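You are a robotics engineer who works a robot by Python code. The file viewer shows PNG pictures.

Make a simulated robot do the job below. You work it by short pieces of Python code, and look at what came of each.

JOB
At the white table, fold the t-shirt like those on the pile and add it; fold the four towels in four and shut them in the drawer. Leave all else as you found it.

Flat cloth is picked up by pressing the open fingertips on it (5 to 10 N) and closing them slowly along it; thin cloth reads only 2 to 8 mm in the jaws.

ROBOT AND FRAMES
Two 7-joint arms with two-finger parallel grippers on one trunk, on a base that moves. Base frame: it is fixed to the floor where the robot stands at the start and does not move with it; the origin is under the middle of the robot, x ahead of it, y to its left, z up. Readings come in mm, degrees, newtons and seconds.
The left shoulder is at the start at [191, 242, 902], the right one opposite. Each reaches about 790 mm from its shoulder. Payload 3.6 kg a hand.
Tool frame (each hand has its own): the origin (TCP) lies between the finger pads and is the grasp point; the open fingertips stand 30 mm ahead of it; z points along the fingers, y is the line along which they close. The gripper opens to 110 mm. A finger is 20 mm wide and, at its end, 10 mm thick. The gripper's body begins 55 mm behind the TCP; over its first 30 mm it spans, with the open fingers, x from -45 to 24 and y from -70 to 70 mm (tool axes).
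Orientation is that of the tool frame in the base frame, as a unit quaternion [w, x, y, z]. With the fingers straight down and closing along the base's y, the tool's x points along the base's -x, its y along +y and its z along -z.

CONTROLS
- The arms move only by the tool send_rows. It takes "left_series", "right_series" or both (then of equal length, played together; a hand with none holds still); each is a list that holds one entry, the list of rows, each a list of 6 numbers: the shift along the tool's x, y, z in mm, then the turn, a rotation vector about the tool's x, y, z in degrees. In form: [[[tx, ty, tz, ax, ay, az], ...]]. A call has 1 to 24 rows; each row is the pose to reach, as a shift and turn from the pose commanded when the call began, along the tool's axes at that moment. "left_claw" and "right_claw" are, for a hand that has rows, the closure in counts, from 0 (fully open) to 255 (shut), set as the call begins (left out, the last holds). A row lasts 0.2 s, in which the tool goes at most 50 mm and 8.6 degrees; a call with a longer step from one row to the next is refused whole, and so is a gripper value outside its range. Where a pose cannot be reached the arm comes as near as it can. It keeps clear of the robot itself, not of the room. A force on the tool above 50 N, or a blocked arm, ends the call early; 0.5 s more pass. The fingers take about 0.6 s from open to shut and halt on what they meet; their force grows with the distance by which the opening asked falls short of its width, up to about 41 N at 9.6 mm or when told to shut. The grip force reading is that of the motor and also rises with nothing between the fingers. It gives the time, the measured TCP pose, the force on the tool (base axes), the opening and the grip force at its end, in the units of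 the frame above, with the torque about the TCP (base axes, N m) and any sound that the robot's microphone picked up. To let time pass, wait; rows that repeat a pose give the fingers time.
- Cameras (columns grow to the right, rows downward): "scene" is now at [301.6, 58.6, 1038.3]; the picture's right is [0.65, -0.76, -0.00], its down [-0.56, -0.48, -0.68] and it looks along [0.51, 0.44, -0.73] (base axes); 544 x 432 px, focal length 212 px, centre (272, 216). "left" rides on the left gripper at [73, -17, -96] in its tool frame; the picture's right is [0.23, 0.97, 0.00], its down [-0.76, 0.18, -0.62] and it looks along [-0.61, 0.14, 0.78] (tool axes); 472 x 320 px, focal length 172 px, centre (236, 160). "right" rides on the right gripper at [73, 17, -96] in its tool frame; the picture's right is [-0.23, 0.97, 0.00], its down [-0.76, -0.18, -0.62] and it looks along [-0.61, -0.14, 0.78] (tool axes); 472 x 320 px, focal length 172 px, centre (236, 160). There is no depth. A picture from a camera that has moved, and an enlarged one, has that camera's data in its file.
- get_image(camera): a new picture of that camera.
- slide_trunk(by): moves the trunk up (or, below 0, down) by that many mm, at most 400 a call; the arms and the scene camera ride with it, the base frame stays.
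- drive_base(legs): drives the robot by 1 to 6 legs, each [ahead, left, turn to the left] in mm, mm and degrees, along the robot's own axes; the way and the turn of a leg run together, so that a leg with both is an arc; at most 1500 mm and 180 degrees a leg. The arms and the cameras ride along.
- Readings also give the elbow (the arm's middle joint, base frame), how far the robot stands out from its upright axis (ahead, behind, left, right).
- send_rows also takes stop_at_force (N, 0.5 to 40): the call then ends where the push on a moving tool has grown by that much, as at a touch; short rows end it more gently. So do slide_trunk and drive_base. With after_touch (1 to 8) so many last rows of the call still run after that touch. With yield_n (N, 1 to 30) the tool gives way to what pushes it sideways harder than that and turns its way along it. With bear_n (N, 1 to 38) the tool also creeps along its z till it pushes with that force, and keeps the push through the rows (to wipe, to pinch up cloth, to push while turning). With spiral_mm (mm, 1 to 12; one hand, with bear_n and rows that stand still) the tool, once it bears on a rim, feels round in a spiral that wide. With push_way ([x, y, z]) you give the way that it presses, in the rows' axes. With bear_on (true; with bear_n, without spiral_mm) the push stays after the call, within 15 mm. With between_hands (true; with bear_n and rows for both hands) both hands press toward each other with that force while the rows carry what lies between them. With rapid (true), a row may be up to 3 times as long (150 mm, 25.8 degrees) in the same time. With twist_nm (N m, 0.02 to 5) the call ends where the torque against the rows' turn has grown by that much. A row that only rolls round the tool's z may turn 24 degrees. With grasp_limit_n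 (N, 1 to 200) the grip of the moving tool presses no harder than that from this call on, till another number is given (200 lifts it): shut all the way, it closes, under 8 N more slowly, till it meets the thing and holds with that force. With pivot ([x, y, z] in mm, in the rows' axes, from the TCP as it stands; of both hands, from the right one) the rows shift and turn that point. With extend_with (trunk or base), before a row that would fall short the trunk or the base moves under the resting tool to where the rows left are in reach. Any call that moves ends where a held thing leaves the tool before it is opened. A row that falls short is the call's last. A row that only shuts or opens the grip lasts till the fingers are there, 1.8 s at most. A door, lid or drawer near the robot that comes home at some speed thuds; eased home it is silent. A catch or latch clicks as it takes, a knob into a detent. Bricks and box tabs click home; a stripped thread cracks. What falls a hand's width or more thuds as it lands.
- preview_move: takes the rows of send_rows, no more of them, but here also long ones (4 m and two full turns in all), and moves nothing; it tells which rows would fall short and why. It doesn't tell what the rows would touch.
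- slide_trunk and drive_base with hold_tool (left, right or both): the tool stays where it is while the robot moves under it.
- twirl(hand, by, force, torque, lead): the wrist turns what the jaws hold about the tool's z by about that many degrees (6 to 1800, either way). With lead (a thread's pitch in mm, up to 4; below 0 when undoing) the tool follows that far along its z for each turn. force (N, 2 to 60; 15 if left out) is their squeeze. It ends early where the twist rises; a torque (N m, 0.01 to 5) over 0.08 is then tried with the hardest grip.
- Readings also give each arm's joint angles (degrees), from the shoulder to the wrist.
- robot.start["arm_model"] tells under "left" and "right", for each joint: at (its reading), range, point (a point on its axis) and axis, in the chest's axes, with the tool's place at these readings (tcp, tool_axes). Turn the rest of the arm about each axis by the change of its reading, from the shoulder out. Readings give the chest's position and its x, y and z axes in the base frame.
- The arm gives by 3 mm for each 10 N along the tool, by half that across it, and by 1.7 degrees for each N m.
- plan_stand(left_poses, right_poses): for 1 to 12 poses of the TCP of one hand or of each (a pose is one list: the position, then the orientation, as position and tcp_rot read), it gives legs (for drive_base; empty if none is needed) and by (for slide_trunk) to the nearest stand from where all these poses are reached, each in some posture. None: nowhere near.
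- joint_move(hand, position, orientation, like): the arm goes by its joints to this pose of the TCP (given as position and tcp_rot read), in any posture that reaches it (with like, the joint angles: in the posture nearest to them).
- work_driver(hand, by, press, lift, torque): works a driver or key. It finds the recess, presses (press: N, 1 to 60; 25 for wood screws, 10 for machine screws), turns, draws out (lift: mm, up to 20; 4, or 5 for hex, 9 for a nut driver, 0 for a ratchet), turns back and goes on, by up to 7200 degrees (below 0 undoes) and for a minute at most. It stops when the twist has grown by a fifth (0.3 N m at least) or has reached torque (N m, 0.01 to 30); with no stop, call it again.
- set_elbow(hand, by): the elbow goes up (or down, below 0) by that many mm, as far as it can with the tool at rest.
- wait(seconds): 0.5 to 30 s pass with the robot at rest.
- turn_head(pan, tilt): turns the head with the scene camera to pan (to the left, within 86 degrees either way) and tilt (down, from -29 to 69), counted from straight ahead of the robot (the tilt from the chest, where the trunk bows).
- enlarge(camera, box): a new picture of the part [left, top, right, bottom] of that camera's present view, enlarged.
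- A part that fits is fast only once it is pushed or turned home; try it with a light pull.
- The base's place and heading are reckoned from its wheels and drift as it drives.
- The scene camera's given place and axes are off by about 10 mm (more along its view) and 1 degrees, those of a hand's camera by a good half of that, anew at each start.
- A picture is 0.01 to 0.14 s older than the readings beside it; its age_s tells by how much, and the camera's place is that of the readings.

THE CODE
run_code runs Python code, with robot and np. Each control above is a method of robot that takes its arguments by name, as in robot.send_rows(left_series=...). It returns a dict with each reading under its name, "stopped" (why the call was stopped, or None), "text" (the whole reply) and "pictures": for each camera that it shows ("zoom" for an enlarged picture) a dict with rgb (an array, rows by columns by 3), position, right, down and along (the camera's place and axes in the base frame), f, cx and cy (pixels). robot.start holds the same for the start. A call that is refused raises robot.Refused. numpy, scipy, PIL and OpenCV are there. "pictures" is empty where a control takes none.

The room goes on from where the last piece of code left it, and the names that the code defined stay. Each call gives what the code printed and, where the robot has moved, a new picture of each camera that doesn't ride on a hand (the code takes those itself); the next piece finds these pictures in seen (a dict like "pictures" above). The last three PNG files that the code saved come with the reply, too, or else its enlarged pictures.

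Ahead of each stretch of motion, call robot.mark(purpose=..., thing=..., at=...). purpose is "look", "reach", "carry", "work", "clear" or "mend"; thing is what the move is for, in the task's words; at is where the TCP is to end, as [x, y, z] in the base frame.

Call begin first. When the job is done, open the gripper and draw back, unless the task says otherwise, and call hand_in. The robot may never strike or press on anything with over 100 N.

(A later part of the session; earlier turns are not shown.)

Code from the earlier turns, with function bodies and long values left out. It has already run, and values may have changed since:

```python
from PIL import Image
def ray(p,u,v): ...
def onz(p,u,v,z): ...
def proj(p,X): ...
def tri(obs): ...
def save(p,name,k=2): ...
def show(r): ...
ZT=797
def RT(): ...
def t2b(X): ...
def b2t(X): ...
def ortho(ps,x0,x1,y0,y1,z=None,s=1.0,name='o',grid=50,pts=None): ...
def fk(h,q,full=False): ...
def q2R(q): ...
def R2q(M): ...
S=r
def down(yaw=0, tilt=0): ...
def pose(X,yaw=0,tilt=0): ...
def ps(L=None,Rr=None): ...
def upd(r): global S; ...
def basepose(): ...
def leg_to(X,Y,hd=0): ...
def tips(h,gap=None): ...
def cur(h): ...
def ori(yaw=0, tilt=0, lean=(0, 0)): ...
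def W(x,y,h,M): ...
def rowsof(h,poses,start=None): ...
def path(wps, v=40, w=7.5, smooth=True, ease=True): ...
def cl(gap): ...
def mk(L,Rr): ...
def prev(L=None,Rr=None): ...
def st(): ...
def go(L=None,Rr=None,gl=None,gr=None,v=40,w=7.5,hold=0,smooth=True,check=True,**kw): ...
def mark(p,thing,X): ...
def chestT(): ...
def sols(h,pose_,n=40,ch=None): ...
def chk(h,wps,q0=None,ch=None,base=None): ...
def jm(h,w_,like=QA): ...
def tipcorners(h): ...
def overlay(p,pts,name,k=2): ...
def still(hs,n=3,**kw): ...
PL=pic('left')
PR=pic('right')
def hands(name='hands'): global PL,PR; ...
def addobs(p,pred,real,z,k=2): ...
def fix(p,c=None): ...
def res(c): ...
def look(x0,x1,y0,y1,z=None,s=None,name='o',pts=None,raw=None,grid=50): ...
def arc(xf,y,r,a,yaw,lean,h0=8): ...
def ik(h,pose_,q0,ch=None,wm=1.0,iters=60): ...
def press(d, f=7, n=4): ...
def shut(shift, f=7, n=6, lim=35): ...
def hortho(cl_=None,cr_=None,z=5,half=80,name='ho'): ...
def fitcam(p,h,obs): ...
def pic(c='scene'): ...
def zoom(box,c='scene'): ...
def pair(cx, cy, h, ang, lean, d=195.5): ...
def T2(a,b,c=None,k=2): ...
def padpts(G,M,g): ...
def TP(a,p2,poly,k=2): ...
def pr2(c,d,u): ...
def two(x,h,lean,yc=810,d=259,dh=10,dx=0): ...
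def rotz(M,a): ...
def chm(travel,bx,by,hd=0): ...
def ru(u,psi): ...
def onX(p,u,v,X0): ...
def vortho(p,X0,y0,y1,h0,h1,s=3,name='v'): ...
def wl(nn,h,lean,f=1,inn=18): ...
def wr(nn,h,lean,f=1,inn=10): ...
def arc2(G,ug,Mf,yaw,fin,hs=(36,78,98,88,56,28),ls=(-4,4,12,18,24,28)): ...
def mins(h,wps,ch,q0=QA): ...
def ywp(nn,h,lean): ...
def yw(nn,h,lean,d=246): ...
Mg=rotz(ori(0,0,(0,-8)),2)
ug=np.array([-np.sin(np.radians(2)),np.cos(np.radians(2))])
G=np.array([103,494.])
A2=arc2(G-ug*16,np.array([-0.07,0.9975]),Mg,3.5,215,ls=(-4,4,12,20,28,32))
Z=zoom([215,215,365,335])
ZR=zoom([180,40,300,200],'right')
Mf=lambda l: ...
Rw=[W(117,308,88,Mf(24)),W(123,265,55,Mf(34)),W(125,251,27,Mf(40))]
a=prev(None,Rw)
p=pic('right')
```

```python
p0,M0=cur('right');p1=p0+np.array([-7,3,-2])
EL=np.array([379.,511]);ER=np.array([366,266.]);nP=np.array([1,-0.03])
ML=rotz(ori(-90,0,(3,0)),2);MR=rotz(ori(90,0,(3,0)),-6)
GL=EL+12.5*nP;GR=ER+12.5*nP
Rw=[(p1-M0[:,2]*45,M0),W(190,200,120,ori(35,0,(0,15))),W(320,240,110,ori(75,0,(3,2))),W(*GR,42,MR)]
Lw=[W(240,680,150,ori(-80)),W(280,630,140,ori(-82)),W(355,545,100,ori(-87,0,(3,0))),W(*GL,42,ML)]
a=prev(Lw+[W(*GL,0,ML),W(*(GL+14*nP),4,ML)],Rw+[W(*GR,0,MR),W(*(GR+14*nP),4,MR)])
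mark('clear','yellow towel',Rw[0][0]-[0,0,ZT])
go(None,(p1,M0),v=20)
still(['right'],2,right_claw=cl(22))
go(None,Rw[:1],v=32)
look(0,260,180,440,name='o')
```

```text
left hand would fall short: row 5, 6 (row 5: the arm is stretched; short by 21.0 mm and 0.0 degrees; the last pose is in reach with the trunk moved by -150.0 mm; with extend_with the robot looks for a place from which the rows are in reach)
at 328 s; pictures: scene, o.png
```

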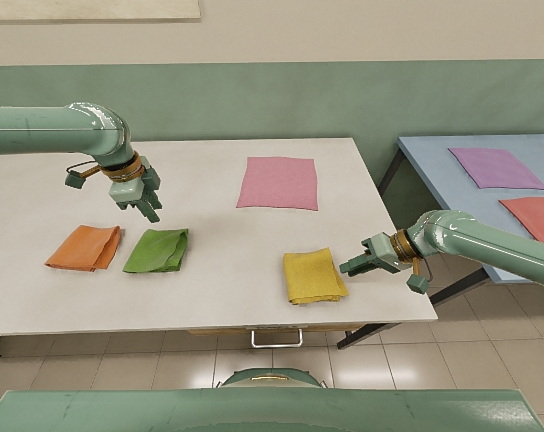

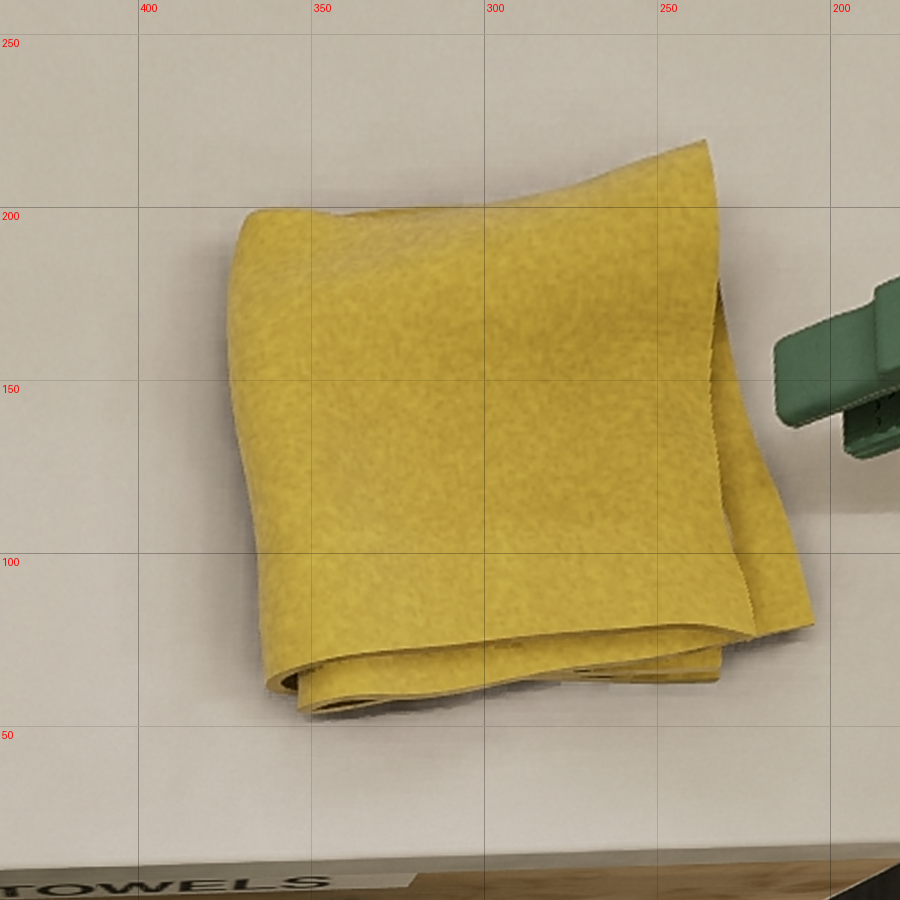

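```python
mark('reach','pink towel: near corners',(*GR,3))
Rw=[W(175,200,140,ori(35,0,(0,15))),W(255,232,185,ori(70,0,(3,2)))]
Lw=[W(255,640,175,ori(-82)),W(285,570,185,ori(-86,0,(2,0)))]
go(Lw,Rw,gr=32,v=42)
upd(robot.slide_trunk(by=-80));st()
PF=[two(*a,yc=389,d=245,dh=0,dx=0) for a in[(380,50,4),(300,105,10),(170,125,18),(240,122,5),(320,72,-8),(352,22,-14)]]
a=prev([W(*GL,42,ML),W(*GL,0,ML),W(*(GL+14*nP),4,ML)]+[a[0] for a in PF],[W(*GR,42,MR),W(*GR,0,MR),W(*(GR+14*nP),4,MR)]+[a[1] for a in PF])
go([W(*(GL-[12,-6]),70,ML),W(*GL,42,ML)],[W(*(GR-[14,4]),70,MR),W(*GR,42,MR)],v=40);st()
hortho(EL,ER,z=2,half=60)
```

```text
left tip [284.7 569.9 105.9] z [   4.   -0. -100.] y [100.   7.   4.] F [-0.2  0.  -0.2] gap 31.5 gf 0.1 q [ 107.   35. -100.   98.  122.  -98.    6.] elb [ 115.  808. 1156.]
right tip [254.4 231.7 105.2] z [   5.    3. -100.] y [-94.  34.  -3.] F [0.4 0.3 0. ] gap 32.2 gf 0.0 q [  96.   43.  -86.  108.  120. -108.   29.] elb [  96.  -24. 1116.]
base [-240.9  407.     0.3] t 332.6 stopped None
every row is in reach
left tip [391.6 510.7  41.1] z [   4.    1. -100.] y [100.   3.   4.] F [-0.5  0.   0.1] gap 31.5 gf 0.1 q [ 96.  11. -96.  55. 116. -96. -15.] elb [ 156.  685. 1102.]
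right tip [379.7 266.   42. ] z [   5.   -1. -100.] y [-99.  11.  -5.] F [ 0.2  0.5 -0.1] gap 32.2 gf 0.0 q [  88.   21.  -81.   66.  108. -105.   -6.] elb [ 143.   85. 1072.]
base [-240.9  407.     0.3] t 334.1 stopped None
at 334 s; pictures: scene, ho.png
```

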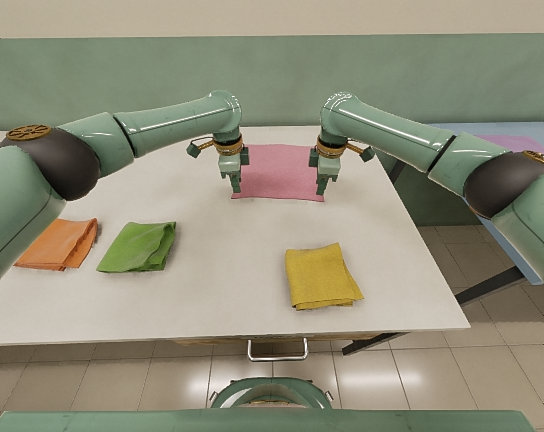

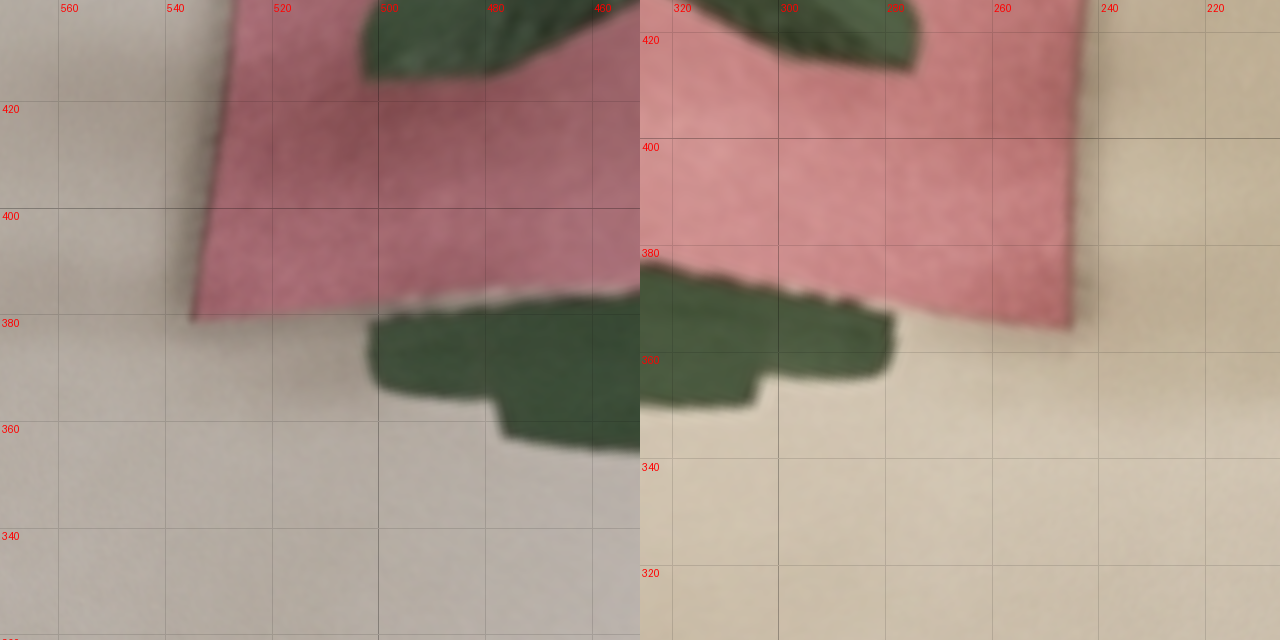

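```python
EL=np.array([380.,512.5]);ER=np.array([365.5,265.]);GL=EL+12.5*nP;GR=ER+12.5*nP
go(W(*GL,7,ML),W(*GR,7,MR),v=30)
press({'left':W(*GL,3,ML),'right':W(*GR,3,MR)},7,3);print(cur('left')[0]-[0,0,ZT],cur('right')[0]-[0,0,ZT],S['left_wrist_force'],S['right_wrist_force'])
shut({'left':tuple(nP*14),'right':tuple(nP*14)},7);st()
assert min(S['left_finger_gap'],S['right_finger_gap'])>2
PF=[two(x,h,l,yc=389,d=247,dh=0,dx=dx) for x,h,l,dx in[(380,50,5,12),(310,102,12,6),(215,122,20,0)]]
a=prev([a[0] for a in PF],[a[1] for a in PF]);assert 'every row' in a['text']
mark('work','pink towel: first fold',(350,265,22))
go([a[0] for a in PF],[a[1] for a in PF],v=28);st()
look(150,550,190,590,name='o');hands()
```

```text
[392.8 512.2   4.1] [378.3 265.1   1.7] [1.8, 0.0, 6.8] [-0.5, 0.4, 9.0]
left tip [406.8 510.1   5.3] z [   6.   -1. -100.] y [100.   3.   6.] F [-1.7 -2.3  7. ] gap 4.4 gf 34.9 q [ 91.   7. -94.  45. 112. -91. -23.] elb [ 153.  662. 1078.]
right tip [392.2 265.2   3.2] z [   5.   -0. -100.] y [-99.  10.  -5.] F [0.1 1.3 6.6] gap 3.9 gf 38.7 q [  84.   17.  -80.   57.  103. -100.  -14.] elb [ 143.  105. 1052.]
base [-240.8  406.9    0.3] t 337.1 stopped None
every row is in reach
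left tip [215.3 512.2 118.7] z [ 33.   0. -94.] y [94.  0. 33.] F [ 0.1 -3.6 -0.5] gap 4.1 gf 33.9 q [ 111.   33. -102.  126.  102.  -97.   34.] elb [ 120.  796. 1176.]
right tip [214.6 266.2 117.5] z [ 34.  -0. -94.] y [-94.  -0. -34.] F [0.2 3.9 0.4] gap 3.7 gf 38.6 q [  96.   42.  -87.  130.  103. -111.   33.] elb [  98.  -20. 1114.]
base [-240.8  406.9    0.3] t 339.6 stopped None
at 340 s; pictures: scene, o.png, hands.png
```

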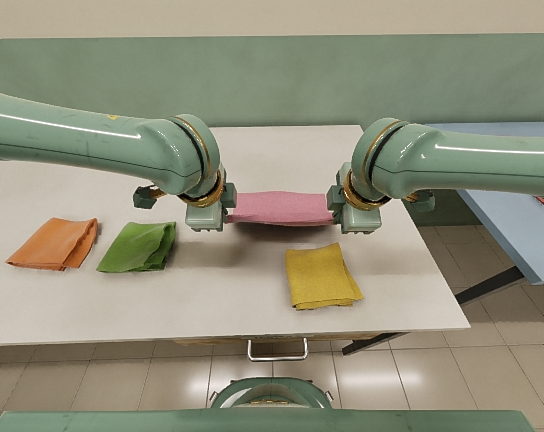

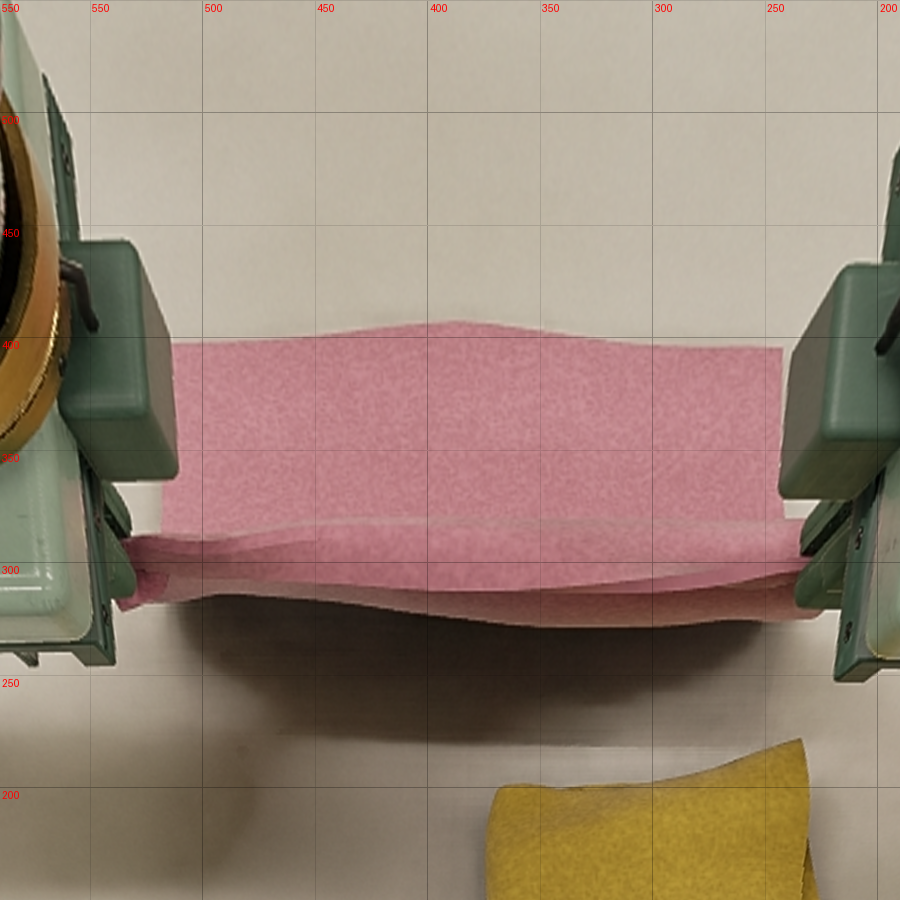

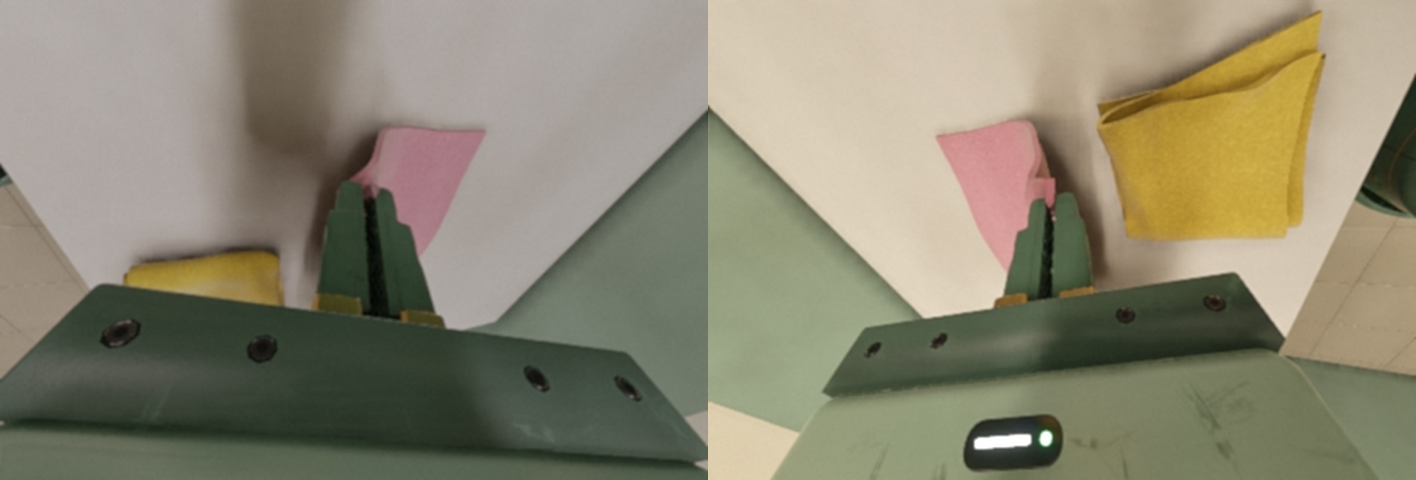

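```python
ZL=zoom([205,70,305,150],'left');ZR=zoom([180,70,280,160],'right')
im=Image.new('RGB',(1416,480));im.paste(Image.fromarray(ZL['rgb']).resize((708,480),Image.LANCZOS),(0,0));im.paste(Image.fromarray(ZR['rgb']).resize((708,480),Image.LANCZOS),(708,0));im.save('zz.png')
Z=zoom([210,185,350,240]);save(Z,'z',2)
a=b2t(onz(PL,485/1.5,131/1.5,ZT+2));b=b2t(onz(PR,(937-708)/1.5,135/1.5,ZT+2));print(a,b)
for l in(-20,-14,-8):
    PF=[two(x,h,l_,yc=381,d=244,dh=0) for x,h,l_ in[(270,112,6),(335,72,l*.6),(368,24,l)]]
    prev([a[0] for a in PF],[a[1] for a in PF])
```

```text
[400.7 530.3 799. ] [398.6 241.4 799. ]
left hand would fall short: row 3 (row 3: the arm is stretched; short by 19.0 mm and 2.0 degrees; the last pose is in reach with the trunk moved by -150.0 mm; with extend_with the robot looks for a place from which the rows are in reach)
right hand would fall short: row 3 (row 3: the arm is stretched; short by 7.0 mm and 1.0 degrees; the last pose is in reach with the trunk moved by -100.0 mm; with extend_with the robot looks for a place from which the rows are in reach)
every row is in reach
every row is in reach
at 340 s; pictures: scene, zz.png, z.png
```

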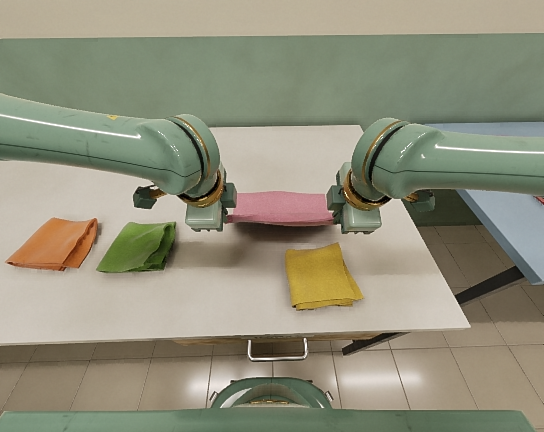

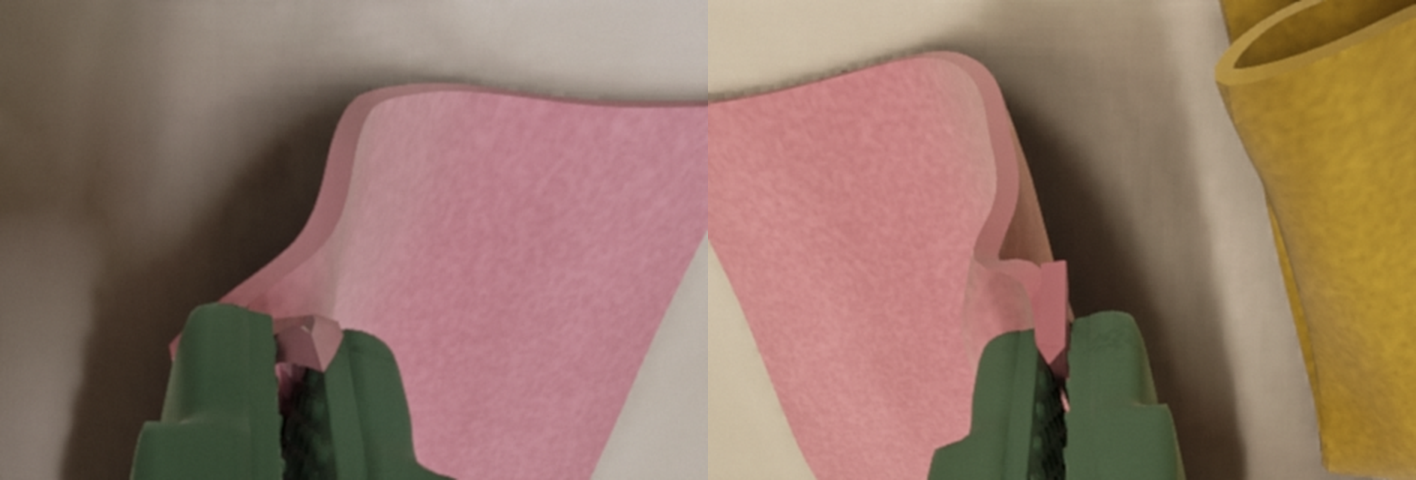

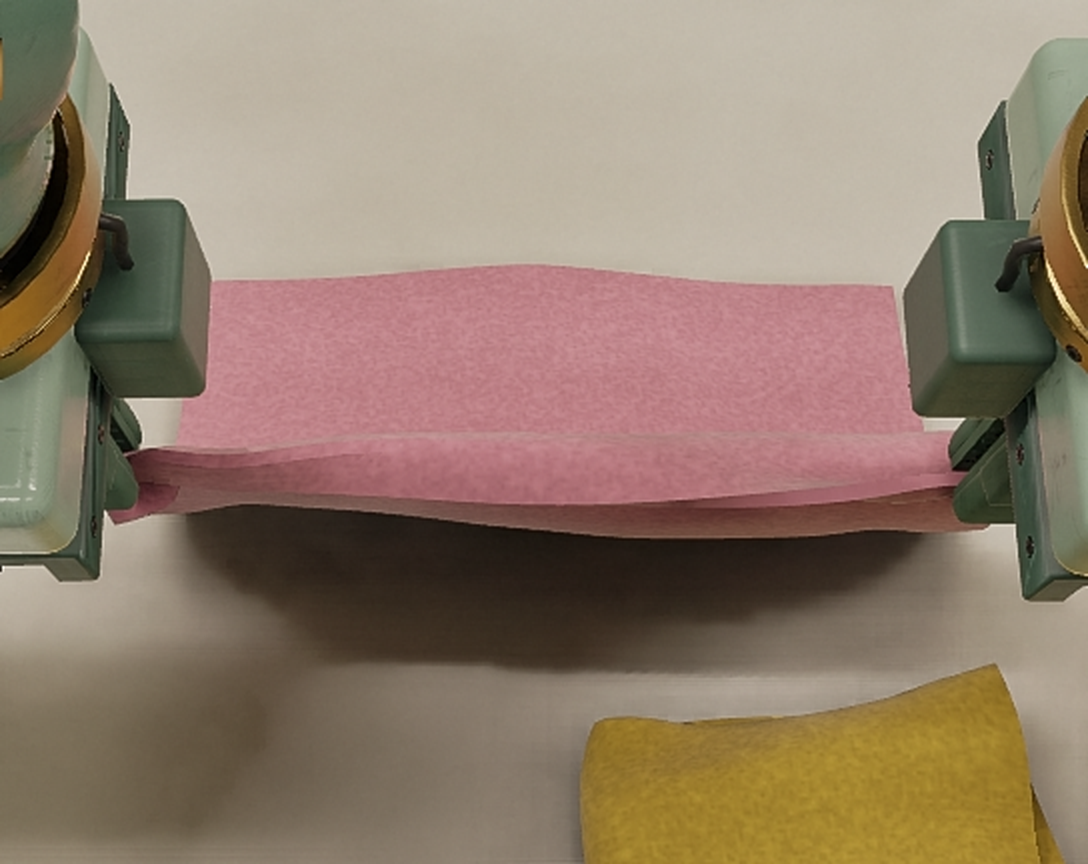

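```python
PF=[two(x,h,l_,yc=yc_,d=244,dh=0,dx=dx) for x,h,l_,yc_,dx in[(275,112,6,388,-2),(340,72,-8,386,-5),(373,23,-13,385,-6)]]
a=prev([a[0] for a in PF],[a[1] for a in PF]);assert 'every row' in a['text']
go([a[0] for a in PF],[a[1] for a in PF],v=26);st()
look(200,460,200,570,name='o');hands()
```

```text
every row is in reach
left tip [371.  507.7  23.9] z [-21.   1. -98.] y [ 98.   1. -21.] F [-0.1 -1.6 -0.3] gap 3.9 gf 34.1 q [  92.   -2.  -95.   26.  132. -111.  -26.] elb [ 153.  612. 1086.]
right tip [377.7 261.1  24.2] z [-22.  -0. -98.] y [-98.  -0.  22.] F [0.2 1.9 0.3] gap 3.7 gf 38.2 q [  89.    6.  -82.   32.  122. -116.  -25.] elb [ 155.  164. 1075.]
base [-240.8  406.9    0.3] t 342.6 stopped None
at 343 s; pictures: scene, o.png, hands.png
```

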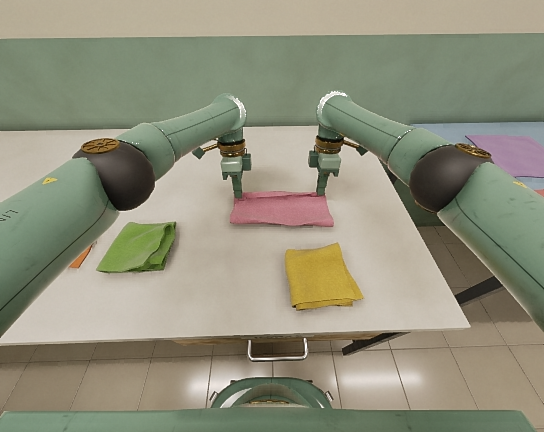

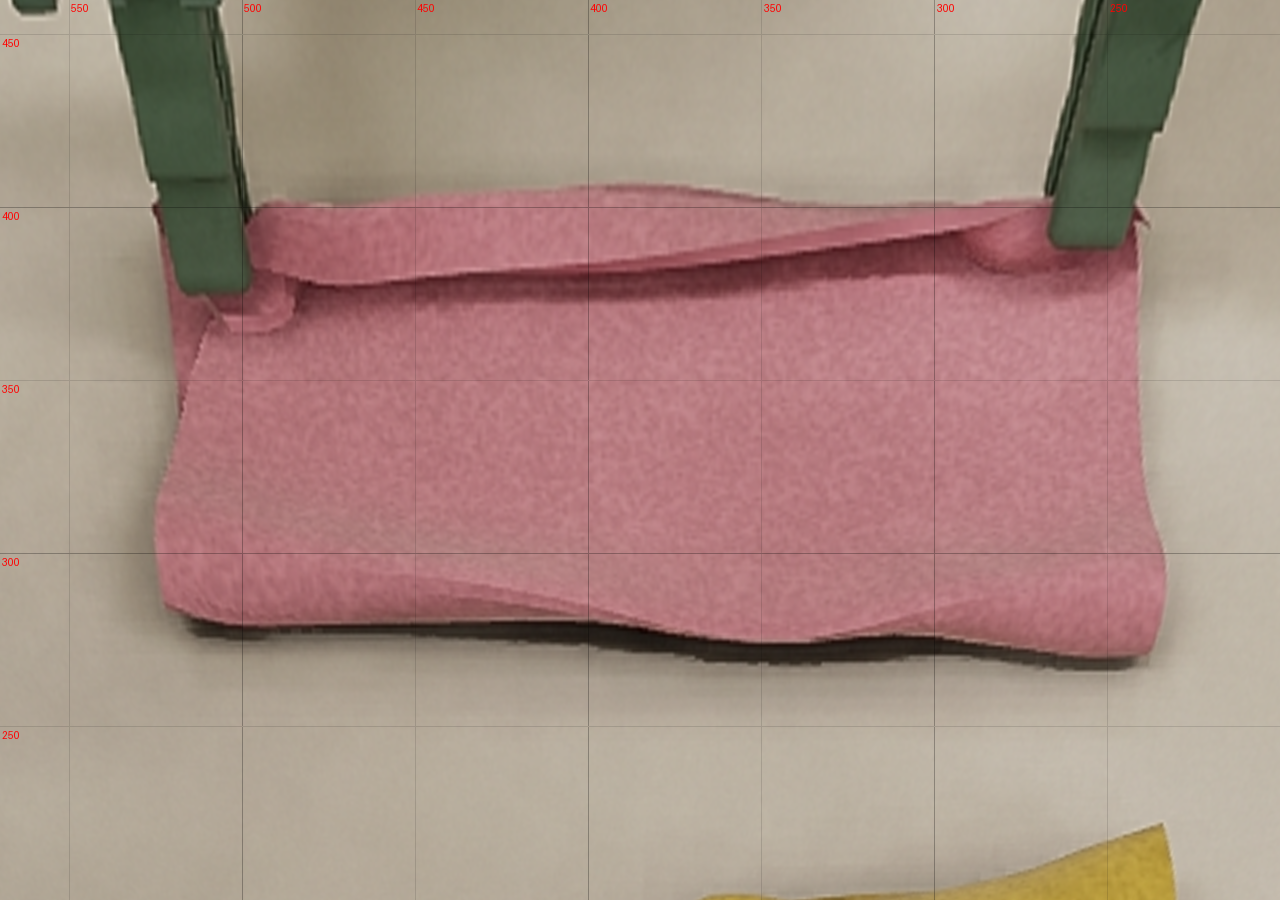

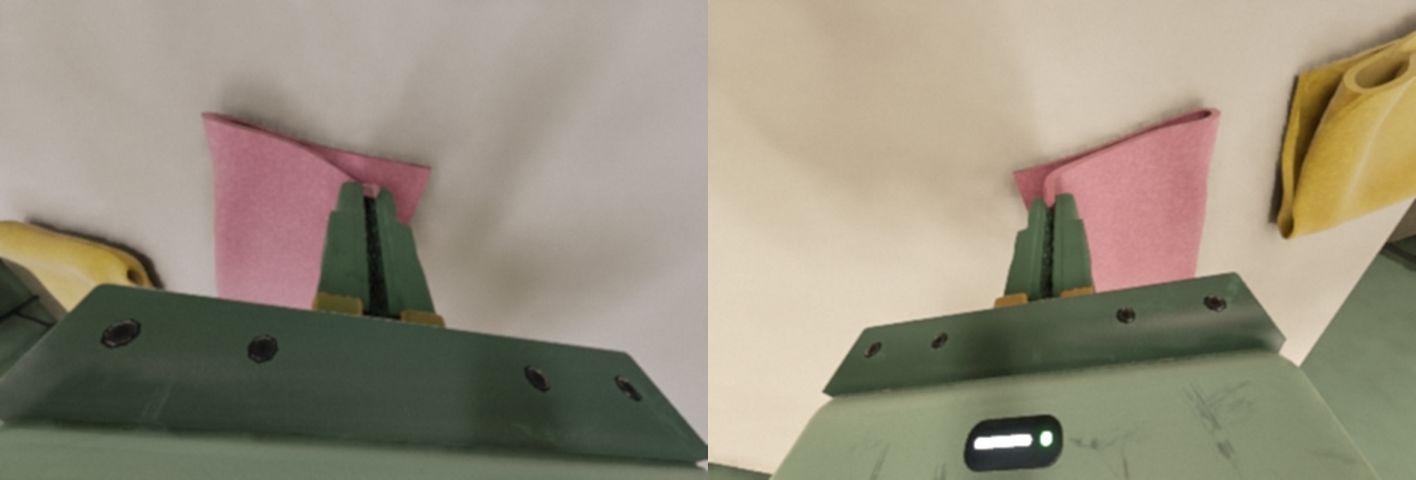

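```python
for nm,P_,pts in(('L',PL,[(204,114),(431,168)]),('R',PR,[(1220-708,110),(1014-708,172)])):
    a=b2t(onz(P_,pts[0][0]/1.5,pts[0][1]/1.5,ZT+7));b=b2t(onz(P_,pts[1][0]/1.5,pts[1][1]/1.5,ZT+3));print(nm,a,b,np.linalg.norm((a-b)[:2]))
ZL=zoom([125,60,305,160],'left');ZR=zoom([190,55,360,160],'right')
im=Image.new('RGB',(1416,480));im.paste(Image.fromarray(ZL['rgb']).resize((708,480),Image.LANCZOS),(0,0));im.paste(Image.fromarray(ZR['rgb']).resize((708,480),Image.LANCZOS),(708,0));im.save('zz.png')
Z=zoom([222,180,342,235]);save(Z,'z',2)
```

```text
L [274.1 520.9 804. ] [400.2 528.5 800. ] 126.31355355474528
R [262.6 239.2 804. ] [394.  238.9 800. ] 131.43617256252426
at 343 s; pictures: zz.png, z.png
```

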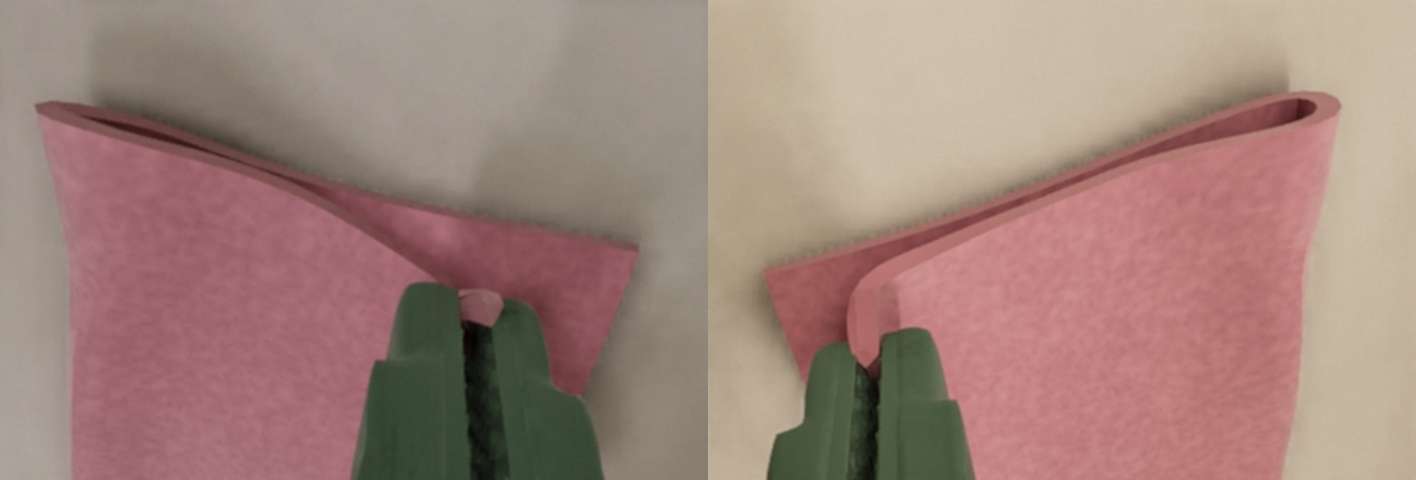

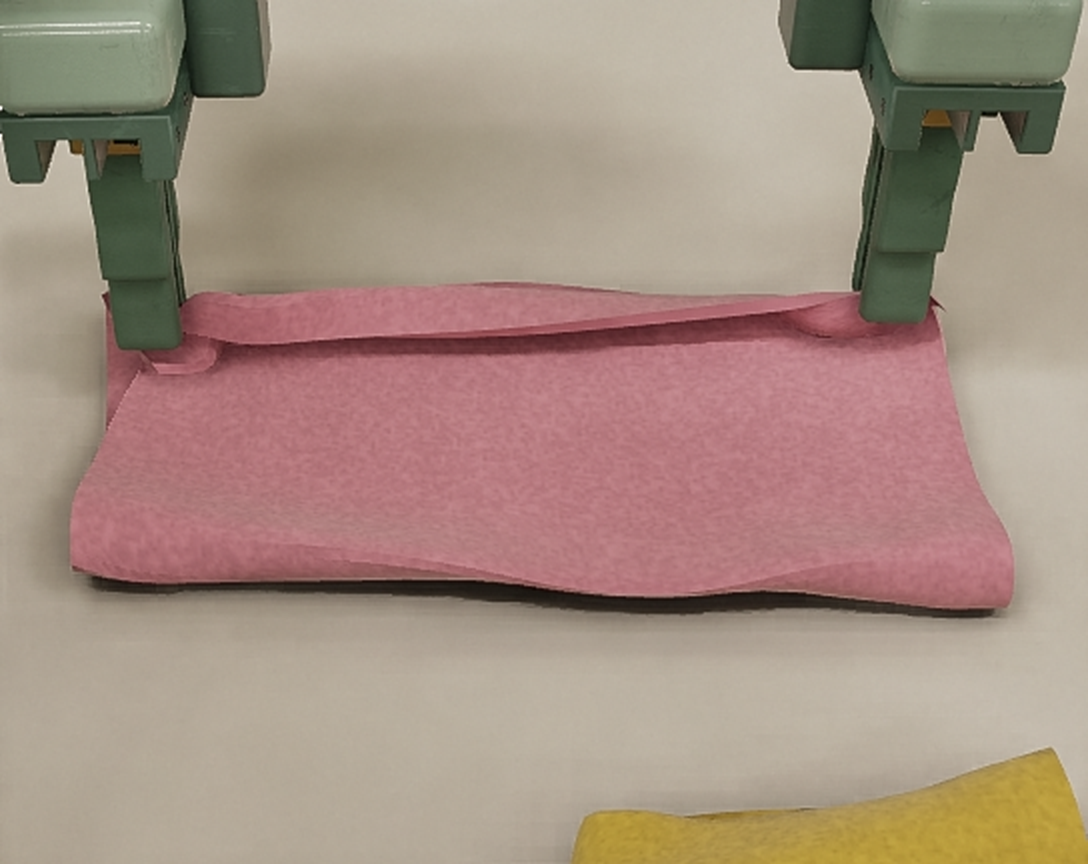

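```python
Mg=rotz(ori(0,0,(0,-8)),0)
for b in[(-240,500,0),(-240,530,0),(-245,560,-8)]:
    print(b,mins('right',[W(345,511,3,Mg)]+arc2(np.array([345,495.]),np.array([0,1.]),Mg,0,230,ls=(-4,4,12,22,32,40)),chm(252,*b)))
Lw=[two(372,62,-9,yc=385,d=246,dx=-6)[0],W(310,560,130,ori(-80,0,(0,0))),W(230,640,160,ori(-65))]
Rw=[two(372,62,-9,yc=385,d=246,dx=-6)[1],W(335,270,120,ori(60,0,(-2,0))),W(300,320,135,ori(25,0,(0,-4)))]
a=prev(Lw,Rw);assert 'every row' in a['text']
mark('clear','pink towel',(300,320,135))
still(['left','right'],2,left_claw=cl(22),right_claw=cl(22))
go(Lw,Rw,v=36);st()
look(200,460,200,570,name='o');hands()
```

```text
(-240, 500, 0) 14 26 39 44 42 41 41
(-240, 530, 0) 21 31 44 43 41 39 39
(-245, 560, -8) 7 20 32 43 42 43 40
every row is in reach
left tip [231.  640.3 161. ] z [  -0.    0. -100.] y [91. 42. -0.] F [-0.3 -0.3 -0.5] gap 22.1 gf 0.1 q [ 118.   50. -104.  111.  133. -104.   27.] elb [  59.  871. 1194.]
right tip [299.8 320.9 134.7] z [   0.   -7. -100.] y [-42.  91.  -7.] F [ 0.4 -0.   0.2] gap 21.6 gf 0.0 q [ 109.   20.  -99.   85.  130. -107.   74.] elb [ 149.   89. 1174.]
base [-240.8  406.9    0.3] t 346.4 stopped None
at 346 s; pictures: scene, o.png, hands.png
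```

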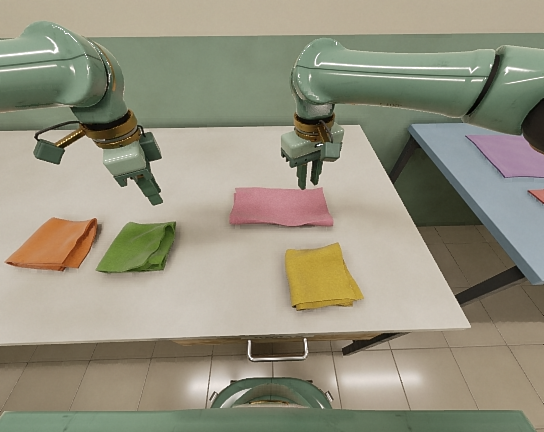

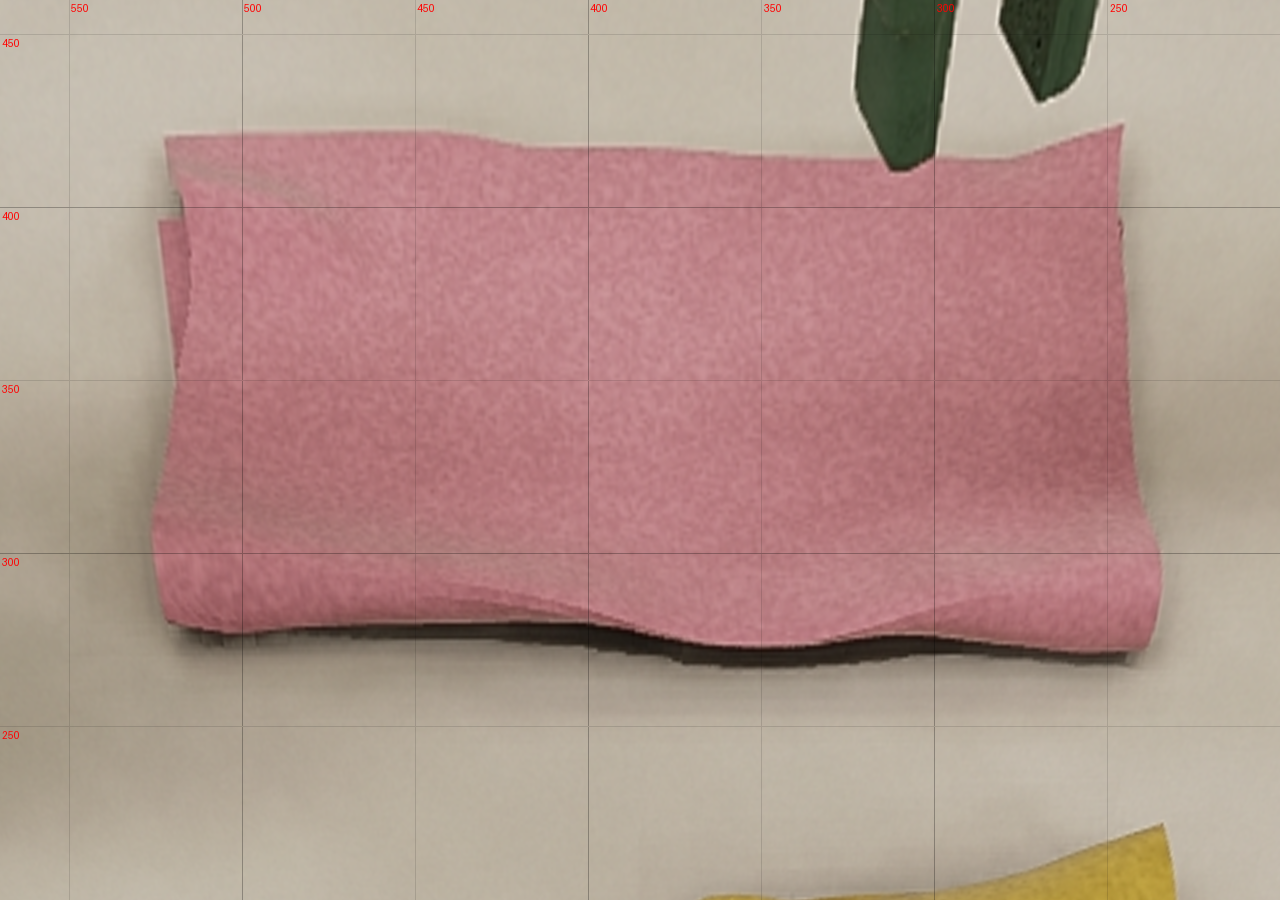

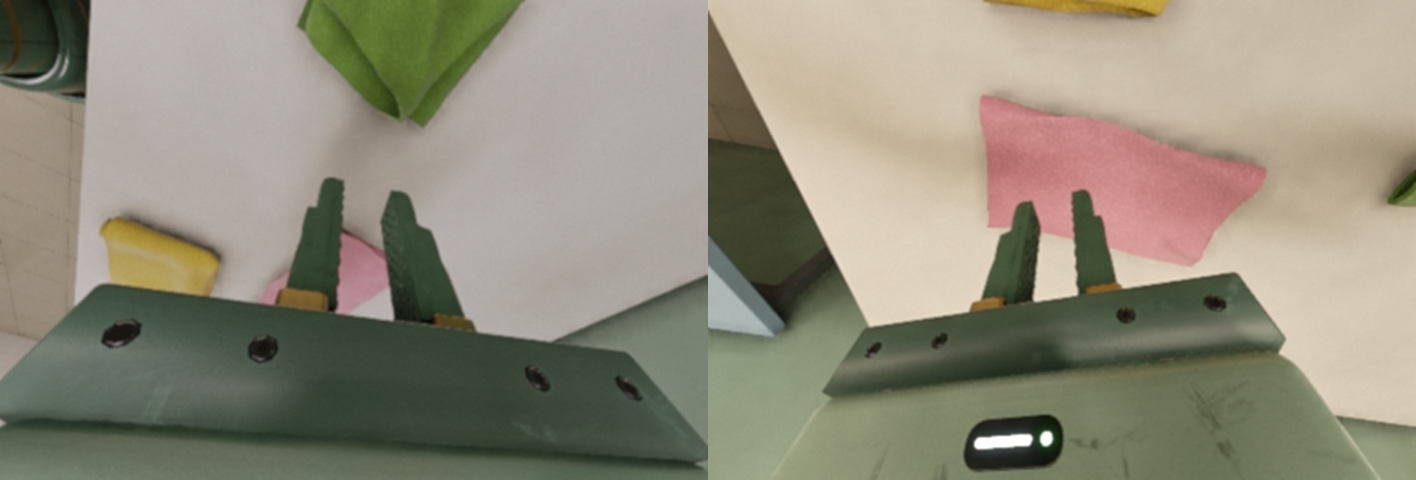

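```python
E=np.array([352,519.5]);ug=np.array([0,1.]);G=E+ug*(4-20)
mark('reach','pink towel: left short edge',(*G,3))
upd(robot.drive_base(legs=[leg_to(-241,525,0)]))
Rw=[W(G[0]-8,G[1]-14,80,Mg),W(*G,42,Mg)]
a=prev(None,Rw+[W(*G,0,Mg)]+arc2(G-ug*16,ug,Mg,0,225,ls=(-4,4,12,22,32,40)));assert 'every row' in a['text']
go(None,Rw,gr=40,v=40);st()
hortho(None,E,z=4,half=90)
p=pic('right');overlay(p,padpts((*G,3),Mg,40),'ov')
```

```text
every row is in reach
left tip [230.7 757.1 161. ] z [  -0.    1. -100.] y [91. 42. -0.] F [-0.3 -0.2 -0.2] gap 22.1 gf 0.0 q [ 118.   50. -104.  111.  133. -104.   27.] elb [  60.  989. 1194.]
right tip [351.4 503.8  41.9] z [  0. -14. -99.] y [ -0.  99. -14.] F [-0.1  0.3  0. ] gap 40.7 gf 0.0 q [  99.   -3. -105.   50.  124. -101.   84.] elb [ 156.  329. 1116.]
base [-241.5  525.4    0.2] t 349.9 stopped None
at 350 s; pictures: scene, ho.png, ov.png
```

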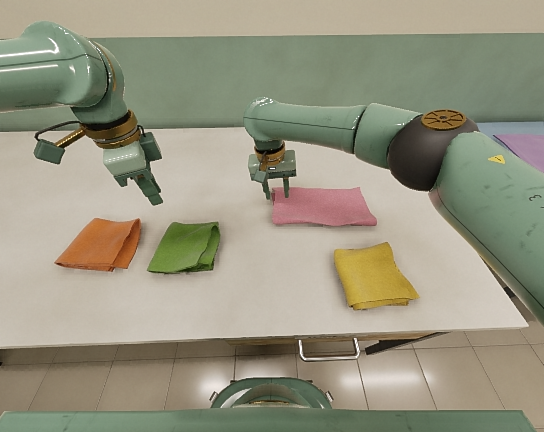

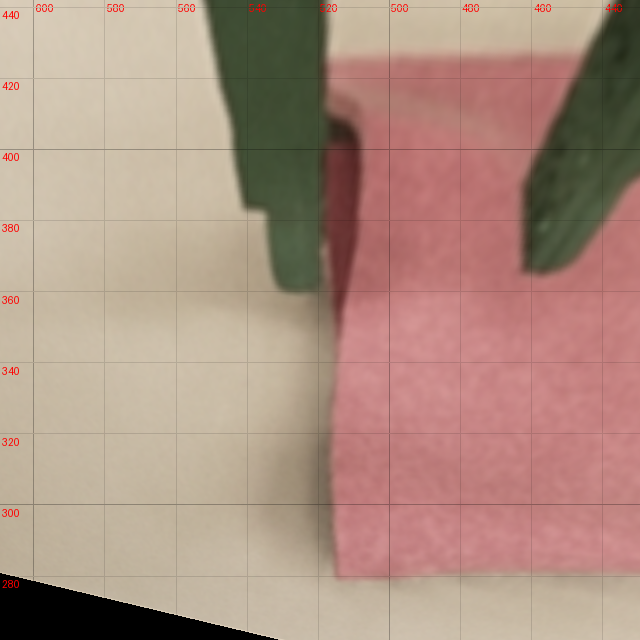

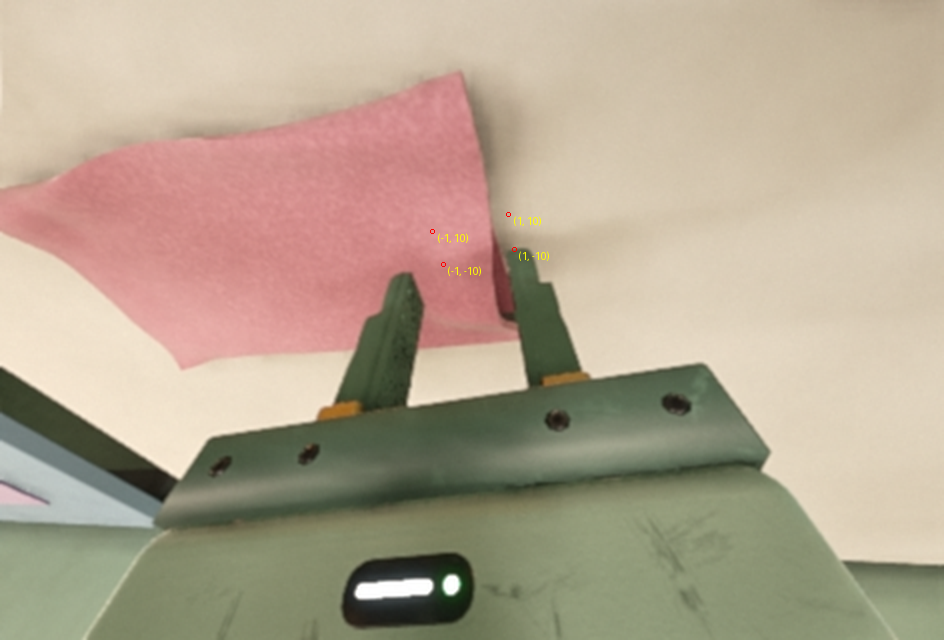

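```python
G=np.array([355,499.5])
A2=arc2(G-ug*16,ug,Mg,0,208,hs=(36,74,92,84,54,28),ls=(-4,4,12,22,32,40))
go(None,W(*G,8,Mg),v=30)
press({'right':W(*G,4,Mg)},7,3);print(cur('right')[0]-[0,0,ZT],S['right_wrist_force'])
shut({'right':tuple(-ug*16)},7);st()
if S['right_finger_gap']>4:
    mark('work','pink towel: second fold',A2[-1][0]-[0,0,ZT])
    go(None,A2[:3],v=28);st()
Z=zoom([280,150,400,240]);save(Z,'z',2);hands()
hortho(None,(350,320),z=5,half=110)
```

```text
[355.3 499.5   5.4] [1.0, 1.1, 8.2]
left tip [230.1 757.2 161.3] z [  -0.    1. -100.] y [91. 42. -0.] F [ 0.1 -0.1 -0.3] gap 22.1 gf 0.1 q [ 118.   50. -104.  111.  133. -104.   27.] elb [  60.  989. 1194.]
right tip [355.1 483.8   6.4] z [  1. -14. -99.] y [  0.  99. -14.] F [0.7 0.8 7.9] gap 10.1 gf 28.9 q [  95.   -1. -105.   50.  119.  -97.   82.] elb [ 155.  317. 1095.]
base [-241.5  525.4    0.2] t 353.6 stopped None
left tip [230.6 757.1 161.1] z [  -0.    1. -100.] y [91. 42. -0.] F [ 0.2 -0.1 -0.1] gap 22.1 gf 0.1 q [ 118.   50. -104.  111.  133. -104.   27.] elb [  60.  989. 1194.]
right tip [355.5 373.8  89.5] z [ -0.  21. -98.] y [ 0. 98. 21.] F [ 0.2  0.4 -0.2] gap 10.1 gf 28.9 q [ 99.  31. -93.  75. 126. -93.  70.] elb [ 128.  149. 1124.]
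base [-241.5  525.4    0.2] t 355.3 stopped None
at 356 s; pictures: scene, z.png, hands.png, ho.png
```

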